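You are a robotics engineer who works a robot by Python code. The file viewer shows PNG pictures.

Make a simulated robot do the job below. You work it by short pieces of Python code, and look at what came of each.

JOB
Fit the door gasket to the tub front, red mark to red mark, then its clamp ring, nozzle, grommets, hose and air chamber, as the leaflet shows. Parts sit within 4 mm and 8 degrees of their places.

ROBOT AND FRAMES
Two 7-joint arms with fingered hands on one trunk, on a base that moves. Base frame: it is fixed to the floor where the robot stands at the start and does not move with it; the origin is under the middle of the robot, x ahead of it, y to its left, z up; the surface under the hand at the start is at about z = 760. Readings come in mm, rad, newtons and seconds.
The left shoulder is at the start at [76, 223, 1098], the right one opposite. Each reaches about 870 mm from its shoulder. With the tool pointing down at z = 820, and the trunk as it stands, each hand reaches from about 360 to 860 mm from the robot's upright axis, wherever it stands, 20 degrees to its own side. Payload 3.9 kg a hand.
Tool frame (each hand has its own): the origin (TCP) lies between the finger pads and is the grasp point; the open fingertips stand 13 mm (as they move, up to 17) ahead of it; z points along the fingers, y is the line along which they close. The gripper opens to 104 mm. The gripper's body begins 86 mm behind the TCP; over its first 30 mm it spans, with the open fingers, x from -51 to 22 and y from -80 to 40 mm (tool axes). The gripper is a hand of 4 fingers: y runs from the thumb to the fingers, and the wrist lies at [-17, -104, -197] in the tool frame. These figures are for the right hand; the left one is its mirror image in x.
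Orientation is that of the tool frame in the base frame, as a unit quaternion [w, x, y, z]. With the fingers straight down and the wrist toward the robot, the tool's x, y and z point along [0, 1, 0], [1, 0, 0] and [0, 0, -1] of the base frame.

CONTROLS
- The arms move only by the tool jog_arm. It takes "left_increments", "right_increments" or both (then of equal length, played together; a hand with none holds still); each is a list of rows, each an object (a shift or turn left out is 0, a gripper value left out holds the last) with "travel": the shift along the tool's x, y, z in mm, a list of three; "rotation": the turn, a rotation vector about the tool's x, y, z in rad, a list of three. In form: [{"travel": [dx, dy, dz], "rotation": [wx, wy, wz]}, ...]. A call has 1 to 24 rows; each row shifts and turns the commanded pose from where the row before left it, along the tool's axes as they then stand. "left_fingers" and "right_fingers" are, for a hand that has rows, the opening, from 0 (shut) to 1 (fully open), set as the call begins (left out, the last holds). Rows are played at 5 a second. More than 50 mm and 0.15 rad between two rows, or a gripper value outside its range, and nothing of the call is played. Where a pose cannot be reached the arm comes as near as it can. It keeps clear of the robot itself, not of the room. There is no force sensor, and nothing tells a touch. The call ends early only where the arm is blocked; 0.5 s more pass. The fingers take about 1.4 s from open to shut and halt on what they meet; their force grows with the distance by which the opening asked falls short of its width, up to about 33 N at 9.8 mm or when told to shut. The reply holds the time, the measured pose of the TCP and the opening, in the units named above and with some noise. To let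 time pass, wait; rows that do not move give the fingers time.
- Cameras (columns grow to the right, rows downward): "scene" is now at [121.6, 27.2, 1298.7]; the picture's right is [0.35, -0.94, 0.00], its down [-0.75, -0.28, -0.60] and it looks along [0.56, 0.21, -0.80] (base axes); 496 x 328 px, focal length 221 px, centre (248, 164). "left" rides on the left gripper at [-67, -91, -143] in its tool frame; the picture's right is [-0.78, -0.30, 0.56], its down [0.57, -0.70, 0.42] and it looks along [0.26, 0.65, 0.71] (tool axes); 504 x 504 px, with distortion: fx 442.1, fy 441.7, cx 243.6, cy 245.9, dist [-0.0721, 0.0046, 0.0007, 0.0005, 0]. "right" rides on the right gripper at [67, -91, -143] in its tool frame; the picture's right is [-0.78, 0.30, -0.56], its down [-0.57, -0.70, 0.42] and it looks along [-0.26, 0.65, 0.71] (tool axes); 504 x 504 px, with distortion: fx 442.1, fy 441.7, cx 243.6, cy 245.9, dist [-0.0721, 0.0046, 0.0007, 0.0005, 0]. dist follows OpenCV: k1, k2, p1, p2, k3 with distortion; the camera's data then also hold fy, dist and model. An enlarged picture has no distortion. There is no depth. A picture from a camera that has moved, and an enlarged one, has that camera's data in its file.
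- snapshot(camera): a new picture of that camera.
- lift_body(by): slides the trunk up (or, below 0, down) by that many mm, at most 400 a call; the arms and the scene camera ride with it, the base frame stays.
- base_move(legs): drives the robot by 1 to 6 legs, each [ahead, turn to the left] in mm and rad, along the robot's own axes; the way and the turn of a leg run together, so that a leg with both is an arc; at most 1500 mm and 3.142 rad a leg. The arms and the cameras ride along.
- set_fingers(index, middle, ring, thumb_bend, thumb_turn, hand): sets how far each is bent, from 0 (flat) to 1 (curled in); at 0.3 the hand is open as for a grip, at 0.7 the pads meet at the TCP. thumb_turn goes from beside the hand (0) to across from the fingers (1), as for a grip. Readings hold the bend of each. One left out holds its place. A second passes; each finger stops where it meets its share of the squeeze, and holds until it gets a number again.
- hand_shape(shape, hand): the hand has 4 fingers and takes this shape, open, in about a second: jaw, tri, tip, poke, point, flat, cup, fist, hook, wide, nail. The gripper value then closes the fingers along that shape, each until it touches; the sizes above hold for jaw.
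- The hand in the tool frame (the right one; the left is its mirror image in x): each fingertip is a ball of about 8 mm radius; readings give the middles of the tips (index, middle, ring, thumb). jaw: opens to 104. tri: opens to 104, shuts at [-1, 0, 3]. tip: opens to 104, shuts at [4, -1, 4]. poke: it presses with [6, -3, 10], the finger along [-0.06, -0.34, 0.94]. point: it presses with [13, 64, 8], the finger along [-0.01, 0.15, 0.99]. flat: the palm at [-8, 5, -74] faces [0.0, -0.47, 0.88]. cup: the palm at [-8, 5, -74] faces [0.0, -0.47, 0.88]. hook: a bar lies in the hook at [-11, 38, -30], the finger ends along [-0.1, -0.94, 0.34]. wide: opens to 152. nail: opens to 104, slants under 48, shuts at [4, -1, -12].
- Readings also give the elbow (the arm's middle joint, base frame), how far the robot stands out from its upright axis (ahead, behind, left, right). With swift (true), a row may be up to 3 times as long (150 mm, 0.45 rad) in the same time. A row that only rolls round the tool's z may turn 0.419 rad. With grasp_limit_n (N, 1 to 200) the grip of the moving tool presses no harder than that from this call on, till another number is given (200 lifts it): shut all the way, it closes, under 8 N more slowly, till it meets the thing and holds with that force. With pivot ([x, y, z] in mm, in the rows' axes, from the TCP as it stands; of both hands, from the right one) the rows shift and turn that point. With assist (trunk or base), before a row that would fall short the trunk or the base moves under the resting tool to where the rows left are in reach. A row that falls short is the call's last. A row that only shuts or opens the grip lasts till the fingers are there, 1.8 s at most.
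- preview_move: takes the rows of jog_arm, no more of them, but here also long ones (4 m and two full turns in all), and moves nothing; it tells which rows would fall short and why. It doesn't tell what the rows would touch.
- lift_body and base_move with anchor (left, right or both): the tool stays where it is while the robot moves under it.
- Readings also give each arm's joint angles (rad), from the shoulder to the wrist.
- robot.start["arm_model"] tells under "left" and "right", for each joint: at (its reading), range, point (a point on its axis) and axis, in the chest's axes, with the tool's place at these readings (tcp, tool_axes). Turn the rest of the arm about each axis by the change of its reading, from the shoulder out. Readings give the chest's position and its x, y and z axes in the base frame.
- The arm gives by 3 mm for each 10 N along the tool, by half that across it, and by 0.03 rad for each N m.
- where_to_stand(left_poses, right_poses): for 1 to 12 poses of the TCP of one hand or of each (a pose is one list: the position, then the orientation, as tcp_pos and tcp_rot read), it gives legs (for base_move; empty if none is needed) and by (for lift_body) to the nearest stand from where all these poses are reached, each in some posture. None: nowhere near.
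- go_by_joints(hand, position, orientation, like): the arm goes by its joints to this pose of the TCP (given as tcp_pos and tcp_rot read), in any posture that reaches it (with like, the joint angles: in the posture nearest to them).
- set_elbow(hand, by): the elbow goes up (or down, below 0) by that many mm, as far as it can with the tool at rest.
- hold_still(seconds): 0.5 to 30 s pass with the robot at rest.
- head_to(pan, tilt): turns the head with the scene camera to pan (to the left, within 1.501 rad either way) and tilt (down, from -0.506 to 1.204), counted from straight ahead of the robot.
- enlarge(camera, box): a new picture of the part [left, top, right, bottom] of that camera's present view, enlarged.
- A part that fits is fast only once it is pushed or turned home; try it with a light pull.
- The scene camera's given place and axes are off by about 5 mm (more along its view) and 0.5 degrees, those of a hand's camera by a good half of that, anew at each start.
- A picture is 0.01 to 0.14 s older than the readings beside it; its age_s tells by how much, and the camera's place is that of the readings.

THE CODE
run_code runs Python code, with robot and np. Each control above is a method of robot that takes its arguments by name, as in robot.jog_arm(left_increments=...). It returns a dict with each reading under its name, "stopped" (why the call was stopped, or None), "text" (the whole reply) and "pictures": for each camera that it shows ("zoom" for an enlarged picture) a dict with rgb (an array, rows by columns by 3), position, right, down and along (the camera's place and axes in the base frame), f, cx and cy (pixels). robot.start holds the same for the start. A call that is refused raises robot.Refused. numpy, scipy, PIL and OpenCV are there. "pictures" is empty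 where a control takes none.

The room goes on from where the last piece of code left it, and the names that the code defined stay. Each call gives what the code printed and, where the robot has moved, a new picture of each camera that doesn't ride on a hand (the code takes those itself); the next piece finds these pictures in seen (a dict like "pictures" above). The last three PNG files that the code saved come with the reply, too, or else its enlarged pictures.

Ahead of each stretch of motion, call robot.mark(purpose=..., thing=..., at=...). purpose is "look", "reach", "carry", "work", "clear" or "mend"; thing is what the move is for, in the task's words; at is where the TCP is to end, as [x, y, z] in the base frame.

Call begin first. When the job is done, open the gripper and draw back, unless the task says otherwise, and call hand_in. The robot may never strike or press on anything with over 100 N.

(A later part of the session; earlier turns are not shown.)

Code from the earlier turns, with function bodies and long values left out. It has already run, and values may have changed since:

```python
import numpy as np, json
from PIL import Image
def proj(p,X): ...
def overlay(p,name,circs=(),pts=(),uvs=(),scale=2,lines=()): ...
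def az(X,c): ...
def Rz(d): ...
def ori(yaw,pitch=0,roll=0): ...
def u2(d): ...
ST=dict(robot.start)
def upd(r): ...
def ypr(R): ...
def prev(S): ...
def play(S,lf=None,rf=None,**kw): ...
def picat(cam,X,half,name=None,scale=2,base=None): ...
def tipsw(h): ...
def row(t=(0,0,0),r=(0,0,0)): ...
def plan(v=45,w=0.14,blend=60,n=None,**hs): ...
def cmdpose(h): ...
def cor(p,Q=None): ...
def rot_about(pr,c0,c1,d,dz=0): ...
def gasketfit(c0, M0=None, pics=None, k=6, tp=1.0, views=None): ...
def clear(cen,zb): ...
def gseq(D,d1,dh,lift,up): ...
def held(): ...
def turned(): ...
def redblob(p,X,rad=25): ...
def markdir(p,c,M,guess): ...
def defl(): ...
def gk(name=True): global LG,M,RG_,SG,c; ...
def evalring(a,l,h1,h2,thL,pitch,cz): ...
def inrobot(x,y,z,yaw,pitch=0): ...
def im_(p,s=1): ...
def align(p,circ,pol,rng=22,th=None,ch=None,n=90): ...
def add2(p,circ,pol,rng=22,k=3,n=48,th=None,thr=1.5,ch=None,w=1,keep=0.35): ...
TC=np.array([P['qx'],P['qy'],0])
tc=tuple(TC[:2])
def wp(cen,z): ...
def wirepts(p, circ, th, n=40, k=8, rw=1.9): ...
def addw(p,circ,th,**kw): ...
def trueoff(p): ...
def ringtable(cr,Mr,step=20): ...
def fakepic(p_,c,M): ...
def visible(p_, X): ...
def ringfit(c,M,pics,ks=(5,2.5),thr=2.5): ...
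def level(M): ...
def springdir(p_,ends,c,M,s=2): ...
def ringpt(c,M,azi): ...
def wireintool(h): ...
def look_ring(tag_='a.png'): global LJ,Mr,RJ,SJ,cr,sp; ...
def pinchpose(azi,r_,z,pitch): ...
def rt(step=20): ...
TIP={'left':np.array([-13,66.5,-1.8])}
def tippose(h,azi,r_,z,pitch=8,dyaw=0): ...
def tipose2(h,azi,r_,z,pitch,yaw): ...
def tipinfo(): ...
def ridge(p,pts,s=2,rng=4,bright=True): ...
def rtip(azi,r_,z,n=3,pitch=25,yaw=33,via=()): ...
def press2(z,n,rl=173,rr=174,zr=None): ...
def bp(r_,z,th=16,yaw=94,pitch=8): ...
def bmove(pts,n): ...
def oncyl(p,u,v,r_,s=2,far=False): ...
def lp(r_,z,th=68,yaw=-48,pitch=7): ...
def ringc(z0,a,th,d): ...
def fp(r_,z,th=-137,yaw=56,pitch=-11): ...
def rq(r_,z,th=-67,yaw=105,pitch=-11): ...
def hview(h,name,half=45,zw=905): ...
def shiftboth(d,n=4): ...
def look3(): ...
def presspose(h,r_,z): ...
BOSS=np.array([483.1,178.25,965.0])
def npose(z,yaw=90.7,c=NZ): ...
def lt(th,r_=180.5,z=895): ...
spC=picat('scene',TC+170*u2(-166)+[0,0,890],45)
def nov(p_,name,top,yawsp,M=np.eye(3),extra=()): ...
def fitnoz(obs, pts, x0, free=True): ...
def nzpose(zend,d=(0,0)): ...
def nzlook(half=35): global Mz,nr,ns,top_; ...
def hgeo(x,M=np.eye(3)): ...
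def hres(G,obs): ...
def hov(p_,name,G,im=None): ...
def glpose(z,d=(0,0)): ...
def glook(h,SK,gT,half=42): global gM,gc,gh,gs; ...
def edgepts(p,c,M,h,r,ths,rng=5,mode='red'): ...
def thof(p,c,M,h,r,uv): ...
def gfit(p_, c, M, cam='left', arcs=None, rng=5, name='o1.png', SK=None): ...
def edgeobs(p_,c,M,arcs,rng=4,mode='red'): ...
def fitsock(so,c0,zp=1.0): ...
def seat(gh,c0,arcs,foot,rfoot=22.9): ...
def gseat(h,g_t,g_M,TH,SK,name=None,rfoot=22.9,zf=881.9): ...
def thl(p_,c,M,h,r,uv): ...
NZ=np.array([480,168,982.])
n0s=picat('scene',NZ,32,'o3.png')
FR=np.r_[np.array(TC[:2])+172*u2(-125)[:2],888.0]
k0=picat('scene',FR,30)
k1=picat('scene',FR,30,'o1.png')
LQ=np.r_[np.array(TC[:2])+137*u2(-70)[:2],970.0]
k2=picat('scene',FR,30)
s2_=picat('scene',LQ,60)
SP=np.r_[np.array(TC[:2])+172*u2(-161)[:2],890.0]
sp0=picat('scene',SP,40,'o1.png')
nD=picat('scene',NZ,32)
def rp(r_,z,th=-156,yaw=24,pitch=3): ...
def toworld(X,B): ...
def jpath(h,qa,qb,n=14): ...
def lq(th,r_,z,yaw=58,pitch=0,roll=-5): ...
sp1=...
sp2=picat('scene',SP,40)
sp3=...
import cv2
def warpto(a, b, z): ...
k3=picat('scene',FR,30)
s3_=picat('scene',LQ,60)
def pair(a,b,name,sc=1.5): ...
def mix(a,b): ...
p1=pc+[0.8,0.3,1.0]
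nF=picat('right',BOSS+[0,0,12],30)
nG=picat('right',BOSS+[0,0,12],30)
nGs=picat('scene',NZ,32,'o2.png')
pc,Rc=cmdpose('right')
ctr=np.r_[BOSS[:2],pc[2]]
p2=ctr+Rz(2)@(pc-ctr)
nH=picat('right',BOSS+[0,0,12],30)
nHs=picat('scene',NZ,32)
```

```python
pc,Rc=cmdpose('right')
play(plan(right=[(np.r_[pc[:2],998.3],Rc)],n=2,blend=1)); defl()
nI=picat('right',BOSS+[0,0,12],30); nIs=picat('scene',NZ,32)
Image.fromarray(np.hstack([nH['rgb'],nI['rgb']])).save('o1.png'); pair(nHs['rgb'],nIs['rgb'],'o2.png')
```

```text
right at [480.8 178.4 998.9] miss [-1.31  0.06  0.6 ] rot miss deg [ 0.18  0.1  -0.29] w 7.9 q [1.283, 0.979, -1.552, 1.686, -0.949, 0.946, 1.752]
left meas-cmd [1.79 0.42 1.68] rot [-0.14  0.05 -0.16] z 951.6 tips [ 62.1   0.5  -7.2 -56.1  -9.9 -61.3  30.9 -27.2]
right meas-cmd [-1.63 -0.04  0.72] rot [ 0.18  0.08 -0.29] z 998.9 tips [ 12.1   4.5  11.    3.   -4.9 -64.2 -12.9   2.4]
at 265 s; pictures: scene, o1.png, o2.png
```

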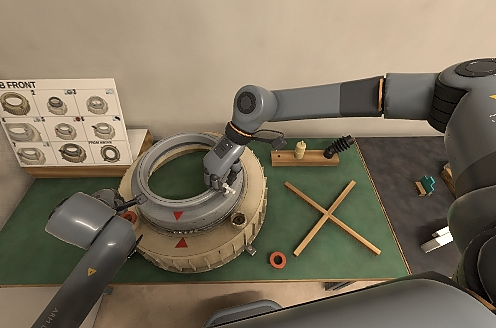

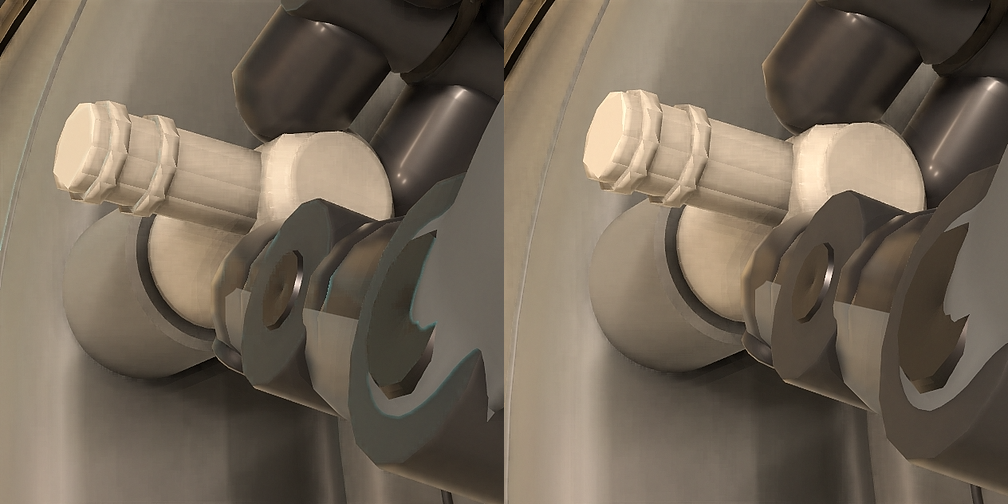

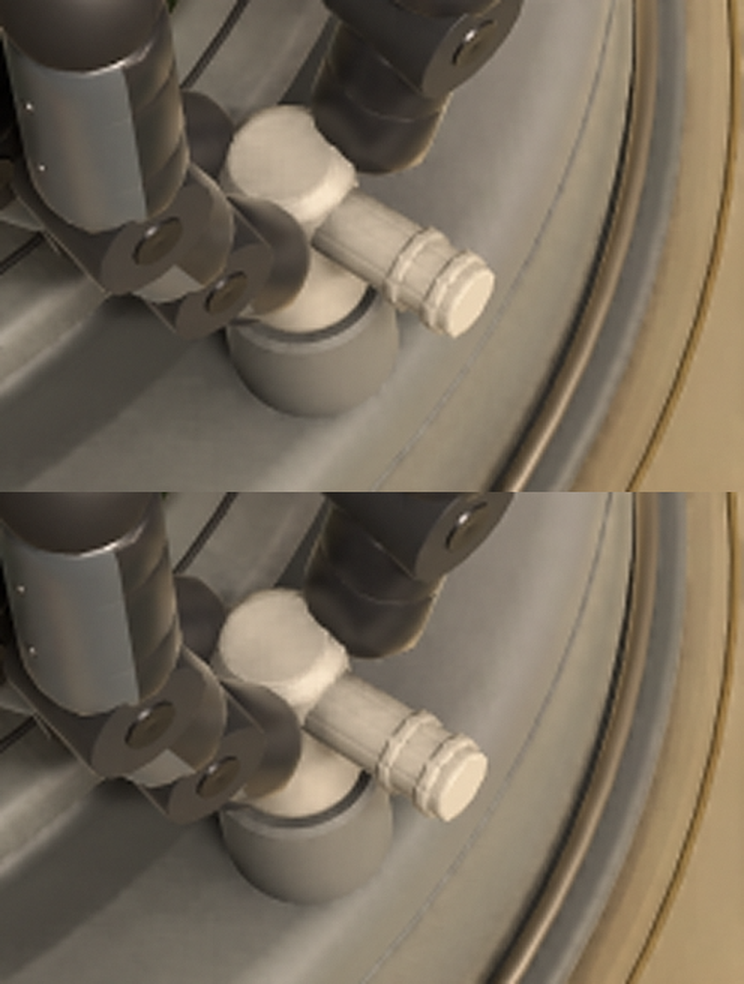

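```python
pair(mix(warpto(sp0,sp1,881),sp1['rgb']),mix(warpto(sp1,sp2,881),sp2['rgb']),'o1.png',2)
k4=picat('scene',FR,30); sp4=picat('scene',SP,40)
pair(mix(warpto(k3,k4,881),k4['rgb']),mix(warpto(sp3,sp4,881),sp4['rgb']),'o2.png',2)
pair(mix(warpto(k0,k1,881),k1['rgb']),mix(warpto(k1,k2,881),k2['rgb']),'o3.png',2)
```

```text
at 265 s; pictures: o1.png, o2.png, o3.png
```

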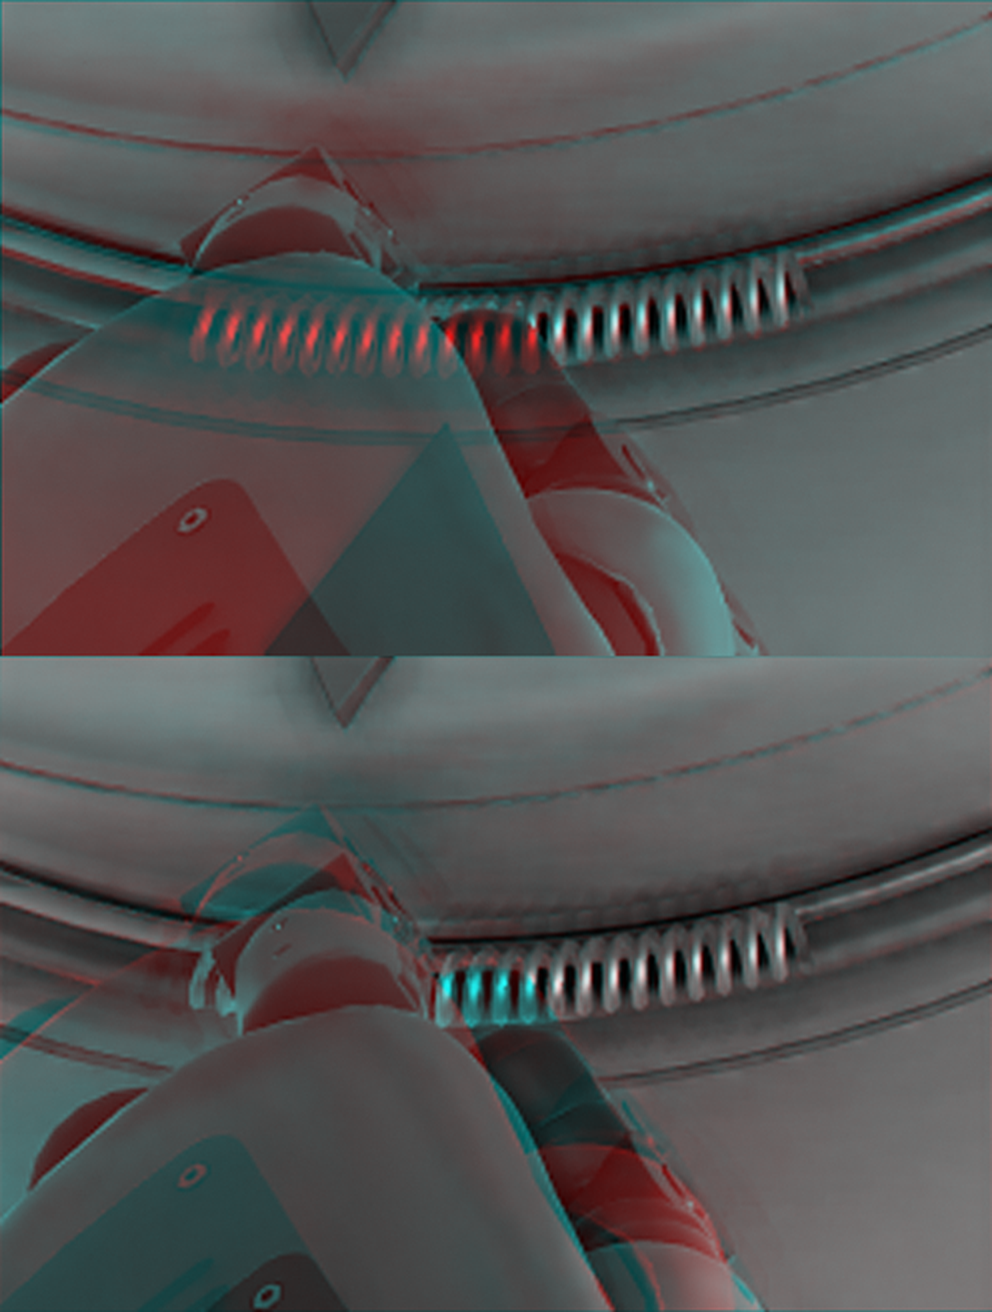

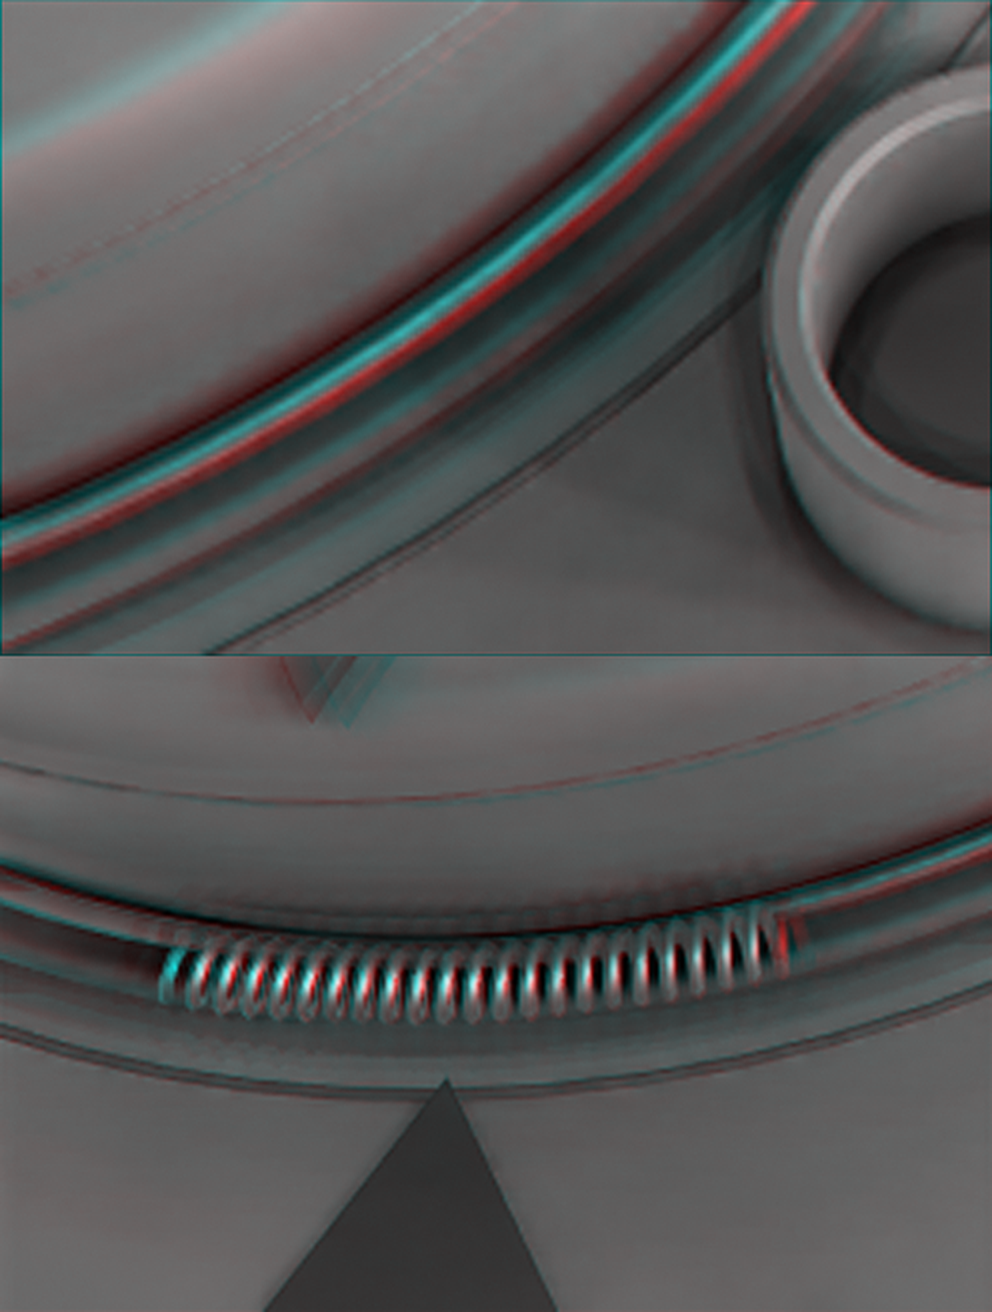

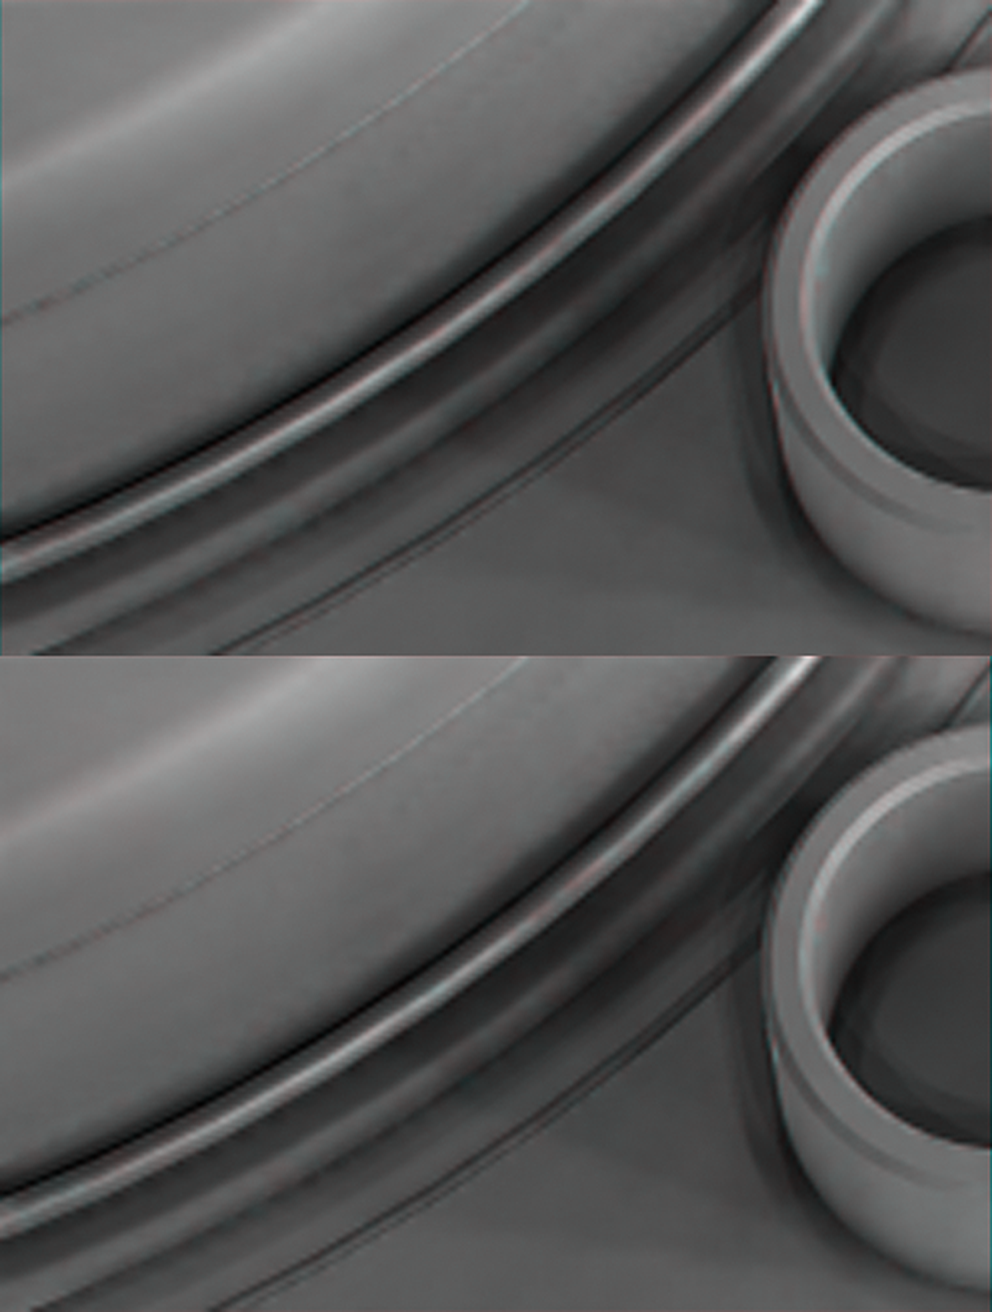

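```python
pc,Rc=cmdpose('right')
robot.mark(purpose='mend',thing='door gasket, back to its red mark',at=[float(pc[0]+2.7),float(pc[1]-0.9),994.0])
play(plan(right=[(pc+[2.7,-0.9,-0.5],Rc),(pc+[2.7,-0.9,-4.5],Rc)],n=4,blend=1)); defl()
k5=picat('scene',FR,30); sp5=picat('scene',SP,40); nJs=picat('scene',NZ,32)
pair(mix(warpto(k0,k5,881),k5['rgb']),mix(warpto(sp0,sp5,881),sp5['rgb']),'o1.png',2)
pair(mix(warpto(nD,nJs,881),nJs['rgb']),nJs['rgb'],'o2.png',1.5)
```

```text
right at [485.6 175.9 996.2] miss [ 0.47 -1.64  2.52] rot miss deg [ 0.29  0.13 -0.03] w 8.0 q [1.272, 0.981, -1.55, 1.677, -0.948, 0.948, 1.737]
left meas-cmd [1.49 0.02 1.98] rot [-0.14  0.05 -0.16] z 951.9 tips [ 62.1   0.5  -7.2 -56.1  -9.9 -61.3  30.9 -27.2]
right meas-cmd [ 0.43 -1.56  2.14] rot [ 0.3   0.15 -0.03] z 996.2 tips [ 12.1   4.5  11.    3.   -4.9 -64.2 -12.9   2.4]
at 266 s; pictures: scene, o1.png, o2.png
```

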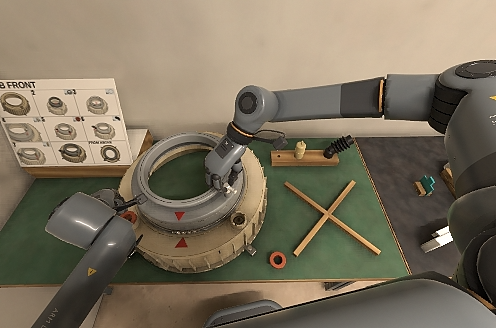

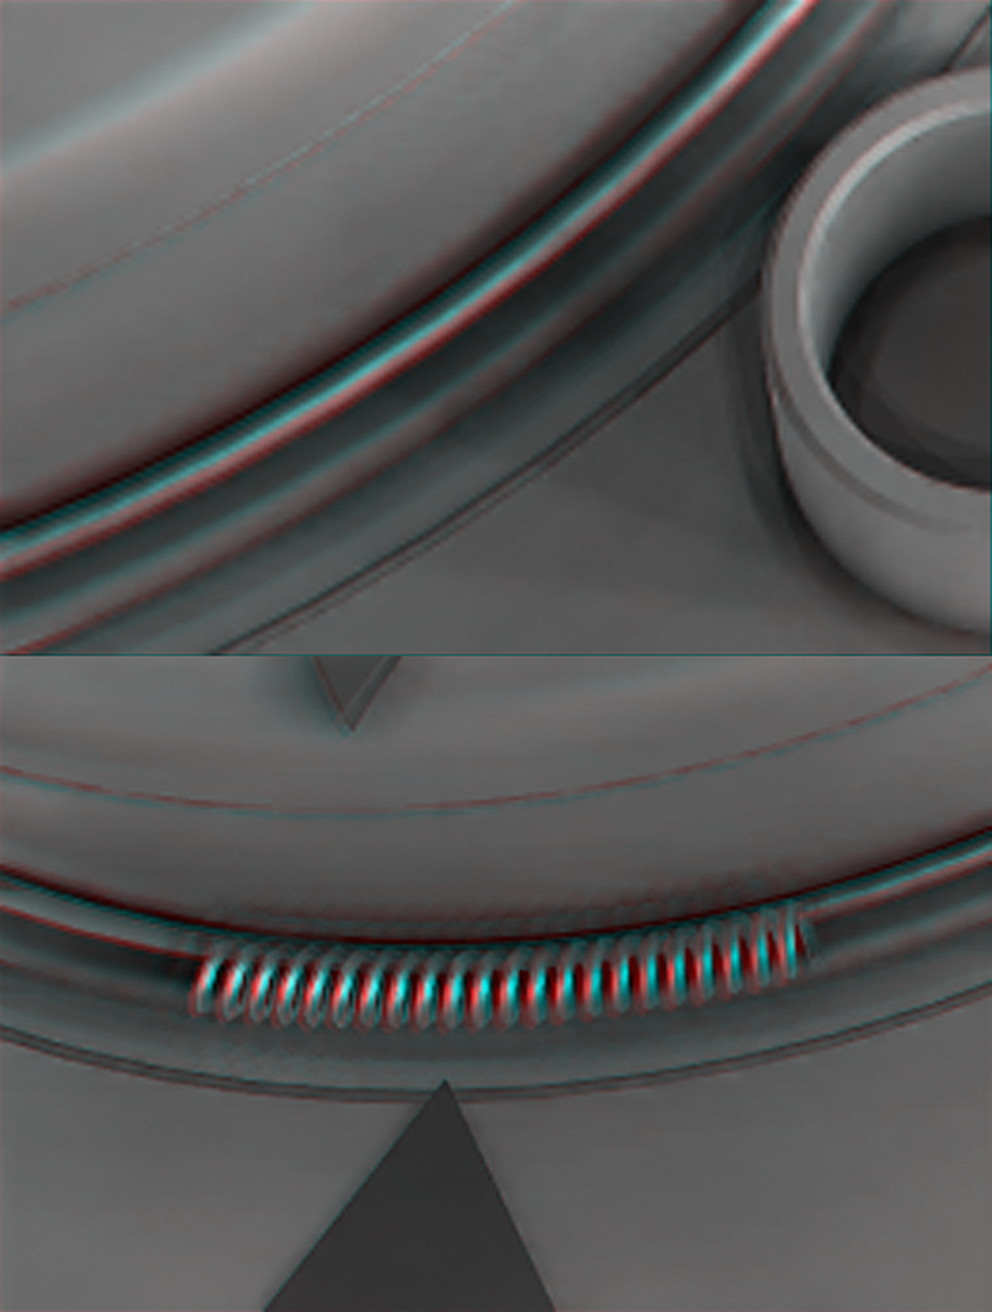

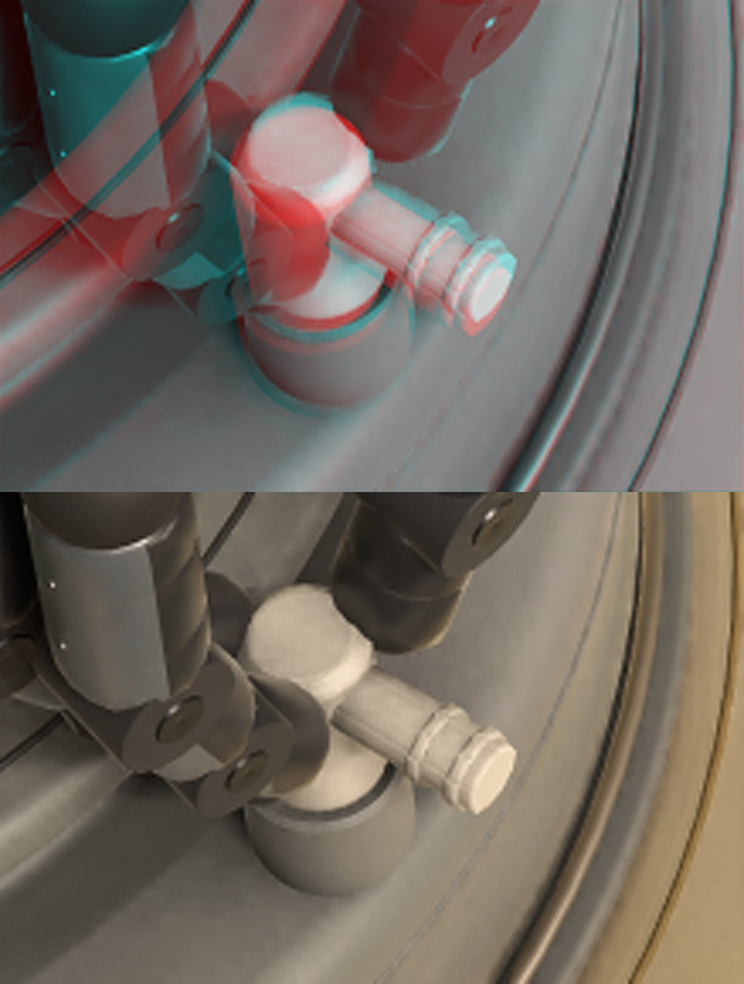

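```python
pc,Rc=cmdpose('right')
THr=-58; pl=np.r_[np.array(TC[:2])+[0.8,0.1]+126.5*u2(THr)[:2],963.0]; Rl=ori(THr+180)
WR=[(np.r_[pc[:2],1020.0],Rc),(pl+[0,0,50],Rl),(pl,Rl)]
WL=[lq(126,188,1000,52,0,0),lq(122,127,1002,52,0,0),lq(122,127,990,52,0,0)]
S=plan(left=WL,right=WR,v=26,blend=18)
S['right']=[S['right'][0]]*2+S['right']; S['left']=[S['left'][0]]*2+S['left']
r=prev(S)
for s in S['left']: X=s[0]+s[1]@TIP['left']; print(np.round(az(X,tc),0),round(X[2]),end=' | ')
print([s[0].round() for s in S['right']])
```

```text
12 rows: every row is in reach
left fingertips at the last pose, as now bent (base frame): [[462.0, 430.0, 990.0], [400.0, 390.0, 1046.0], [383.0, 399.0, 1051.0], [446.0, 401.0, 1017.0]]
right fingertips at the last pose, as now bent (base frame): [[585.0, 222.0, 959.0], [601.0, 231.0, 960.0], [626.0, 227.0, 1027.0], [605.0, 205.0, 961.0]]
[135. 201.] 950 | [135. 201.] 950 | [135. 201.] 950 | [134. 200.] 953 | [133. 197.] 962 | [130. 194.] 975 | [128. 190.] 989 | [126. 179.] 999 | [125. 163.] 1001 | [124. 147.] 1001 | [122. 132.] 1000 | [122. 127.] 993 | [122. 127.] 990 | [array([485., 177., 994.]), array([485., 177., 994.]), array([485., 177., 994.]), array([485., 177., 999.]), array([ 486.,  178., 1013.]), array([ 507.,  185., 1019.]), array([ 530.,  193., 1017.]), array([ 553.,  200., 1016.]), array([ 576.,  208., 1014.]), array([ 596.,  215., 1006.]), array([598., 216., 982.]), array([598., 216., 968.]), array([598., 216., 963.])]
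at 266 s; pictures: scene
```

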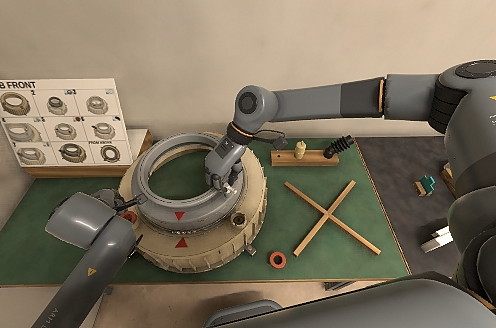

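```python
robot.mark(purpose='mend',thing='door gasket, to press it home again',at=[float(x) for x in pl])
play(S,rf=0.48)
nK=picat('scene',NZ,32)
r=upd(robot.jog_arm(right_increments=[row()],right_fingers=0.0,grasp_limit_n=30)); print(ST['right_fingertips'],ST['right_gripper_width']); defl(); tipinfo()
k6=picat('scene',FR,30); sp6=picat('scene',SP,40)
pair(mix(warpto(k5,k6,881),k6['rgb']),mix(warpto(sp0,sp6,881),sp6['rgb']),'o1.png',1.5)
pair(nD['rgb'],nK['rgb'],'o2.png',1.5)
zl=picat('left',tipsw('left')[0],45); overlay(zl,'o3.png',pts=[tipsw('left')[0]],circs=[(TC[0],TC[1],977,127)])
```

```text
left at [412.5 388.8 991.4] miss [-0.95  0.19  1.9 ] rot miss deg [-0.07  0.15 -0.07] w 0.0 q [0.073, 0.574, -0.56, 2.3, -0.061, -1.738, 1.124]
right at [597.6 215.2 963. ] miss [-0.33 -0.57  0.  ] rot miss deg [ 0.03 -0.11  0.05] w 49.3 q [1.236, 0.852, -1.543, 1.293, -0.878, 0.878, 1.794]
[[8.2, 17.0, 4.1], [-11.5, 16.4, 3.4], [-30.1, -5.6, -63.1], [0.4, -9.9, 1.9]] 12.0
left meas-cmd [-0.68  0.46  1.75] rot [-0.06  0.12 -0.06] z 991.5 tips [ 62.1   0.5  -7.2 -56.1  -9.9 -61.3  30.9 -27.2]
right meas-cmd [-0.6  -0.31 -0.34] rot [ 0.25 -0.06  0.07] z 962.6 tips [ 17.    4.1  16.4   3.4  -5.6 -63.1  -9.9   1.9]
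left index [-13.   62.1   0.5] az,r [122.9 127.2] z 990.8 meas-cmd [-0.68  0.46  1.75]
right index [ 8.2 17.   4.1] az,r [-62.3 110.3] z 958.5 meas-cmd [-0.6  -0.31 -0.34]
at 273 s; pictures: scene, o1.png, o2.png, o3.png
```

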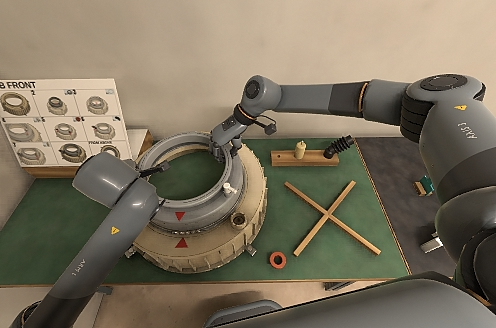

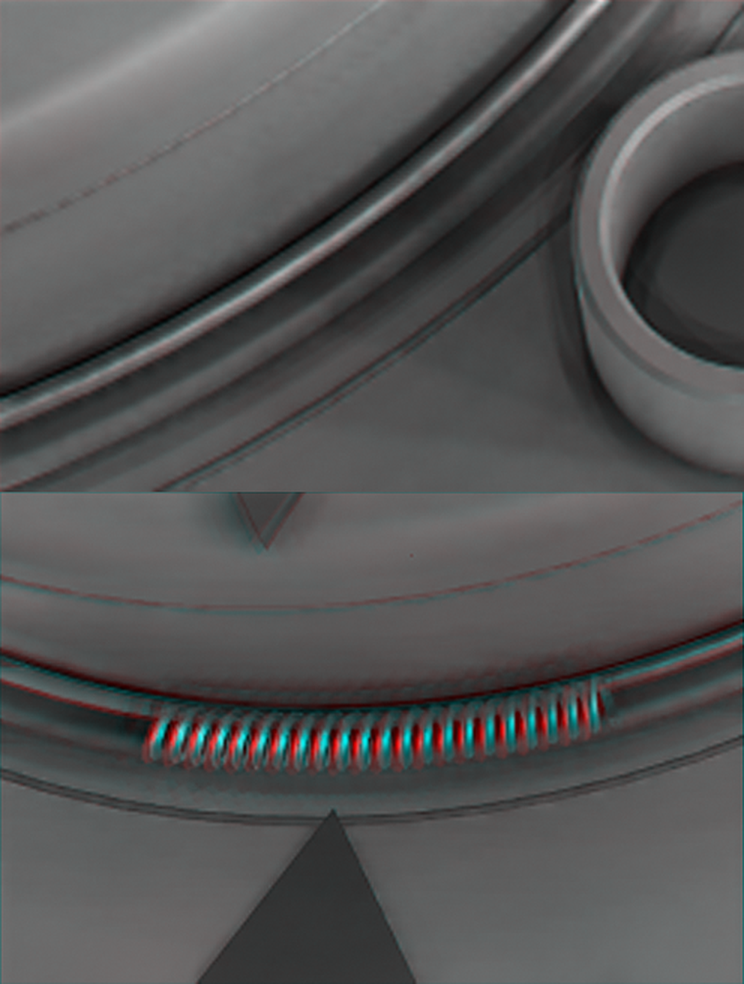

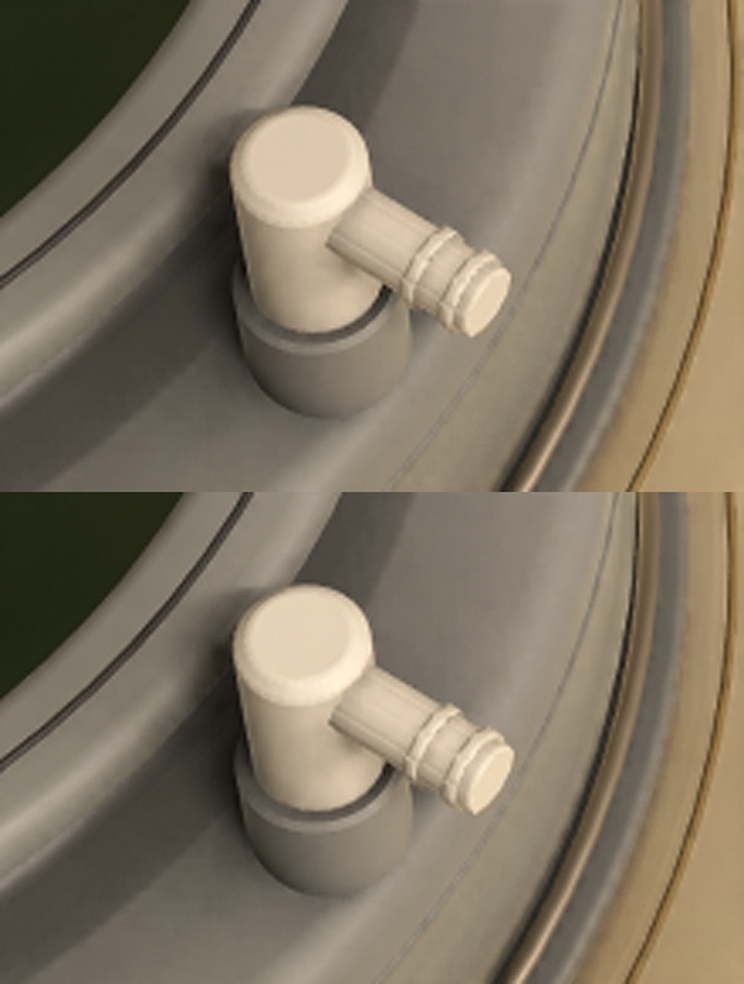

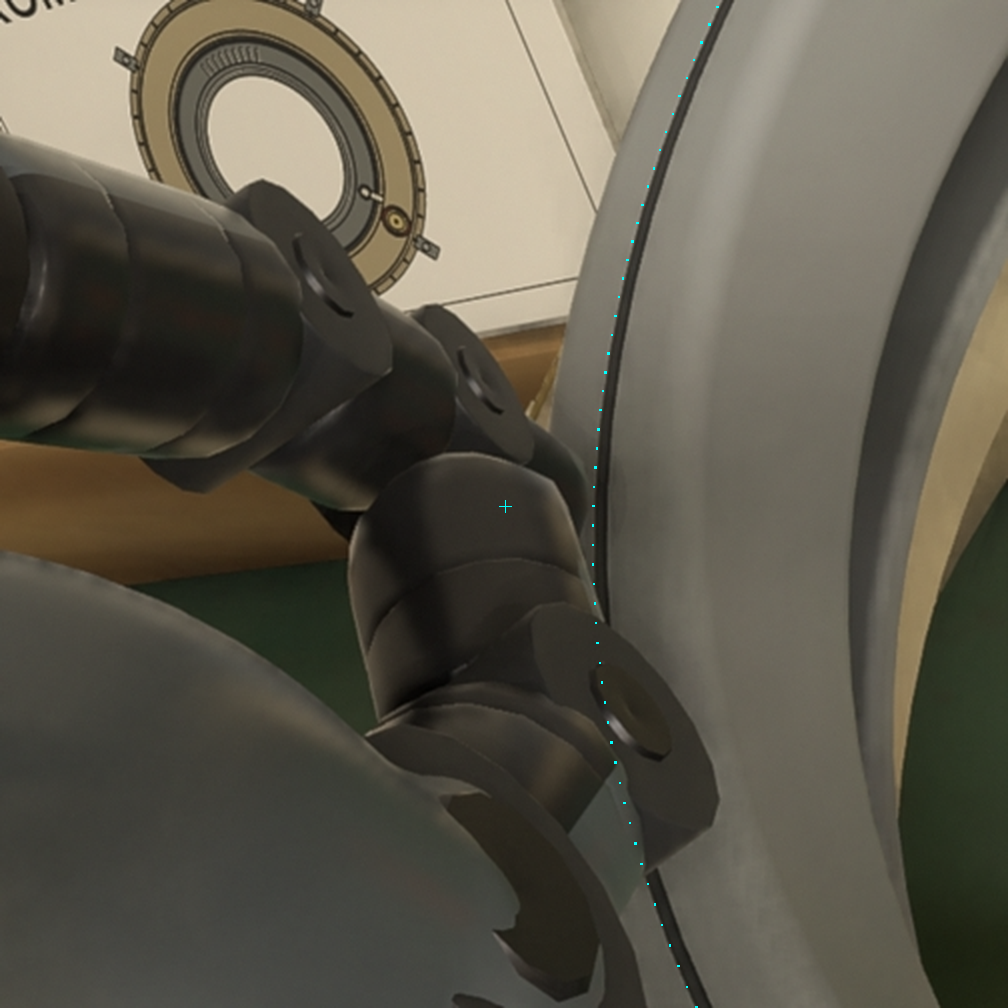

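```python
pc,Rc=cmdpose('right')
robot.mark(purpose='work',thing='door gasket',at=[float(pc[0]),float(pc[1]),962.0])
S={'left':[cmdpose('left')]+[lq(122,127,z,52,0,0) for z in(986.5,984,981,977.5,974,974)],'right':[(pc,Rc)]+[(pc+[0,0,z],Rc) for z in(0,-1,-3,-5.5,-8,-8)]}
play(S); defl(); tipinfo()
k7=picat('scene',FR,30)
S={'left':[cmdpose('left')]+[lq(122,127,z,52,0,0) for z in(979,985,992,998,1000)],'right':[cmdpose('right')]+[(pc+[0,0,z],Rc) for z in(-5,-2,0,1.5,2.8)]}
play(S); defl()
k8=picat('scene',FR,30)
pair(mix(warpto(k6,k7,881),k7['rgb']),mix(warpto(k7,k8,881),k8['rgb']),'o1.png',2)
```

```text
left at [412.9 389.8 979.2] miss [-0.55  1.19  5.7 ] rot miss deg [ 1.   -1.31  0.3 ] w 0.0 q [0.045, 0.579, -0.583, 2.276, -0.106, -1.676, 1.148]
right at [597.3 215.3 961.1] miss [-0.6  -0.21  6.16] rot miss deg [ 0.61 -0.07  0.07] w 12.1 q [1.222, 0.843, -1.538, 1.279, -0.869, 0.873, 1.777]
left meas-cmd [-0.48  1.4   5.58] rot [ 1.01 -1.33  0.29] z 979.2 tips [ 63.9  -1.   -7.2 -56.1  -9.9 -61.3  30.9 -27.2]
right meas-cmd [-0.68 -0.12  6.3 ] rot [ 0.61 -0.07  0.07] z 961.1 tips [ 17.    4.1  16.4   3.4  -4.7 -64.6  -8.9   1.7]
left index [-12.9  63.9  -1. ] az,r [121.8 128.9] z 982.1 meas-cmd [-0.48  1.4   5.58]
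right index [ 8.2 17.   4.1] az,r [-62.3 110.2] z 957.1 meas-cmd [-0.68 -0.12  6.3 ]
left at [414.  388.8 998.4] miss [ 0.55  0.19 -1.1 ] rot miss deg [-0.07  0.15 -0.07] w 96.1 q [0.091, 0.576, -0.557, 2.314, -0.045, -1.765, 1.122]
right at [597.4 216.2 961.2] miss [-0.5   0.69 -4.54] rot miss deg [0.11 0.02 0.18] w 11.5 q [1.23, 0.853, -1.539, 1.297, -0.874, 0.876, 1.791]
left meas-cmd [ 0.62 -0.03 -0.79] rot [-0.09  0.17 -0.06] z 998.4 tips [ 63.2   0.   -7.2 -56.1  -9.9 -61.3  30.9 -27.2]
right meas-cmd [-0.33  0.41 -4.5 ] rot [0.1  0.02 0.18] z 961.2 tips [ 17.    4.1  16.4   3.4  -4.7 -64.6 -10.6   2.1]
at 277 s; pictures: scene, o1.png
```

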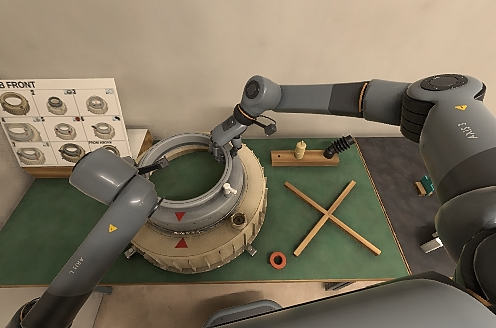

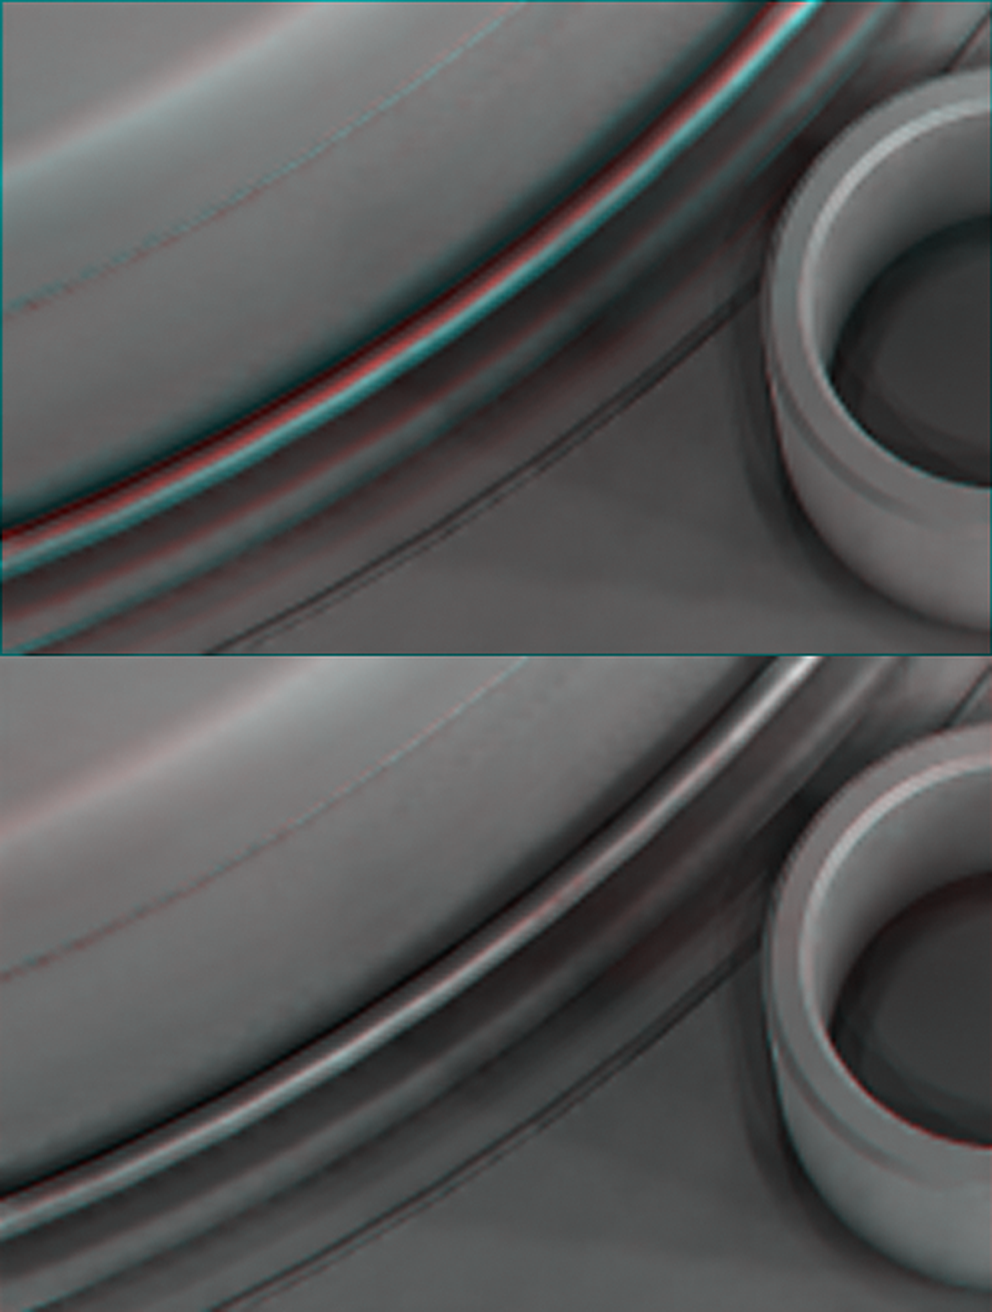

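```python
sp8=picat('scene',SP,40); nL_=picat('scene',NZ,32)
pair(mix(warpto(k0,k8,881),k8['rgb']),mix(warpto(sp0,sp8,881),sp8['rgb']),'o1.png',2)
pair(mix(warpto(nD,nL_,881),nL_['rgb']),mix(warpto(nK,nL_,881),nL_['rgb']),'o2.png',2)
pair(mix(warpto(sp6,sp8,881),sp8['rgb']),mix(warpto(n0s,nD,881),nD['rgb']),'o3.png',2)
```

```text
at 277 s; pictures: o1.png, o2.png, o3.png
```

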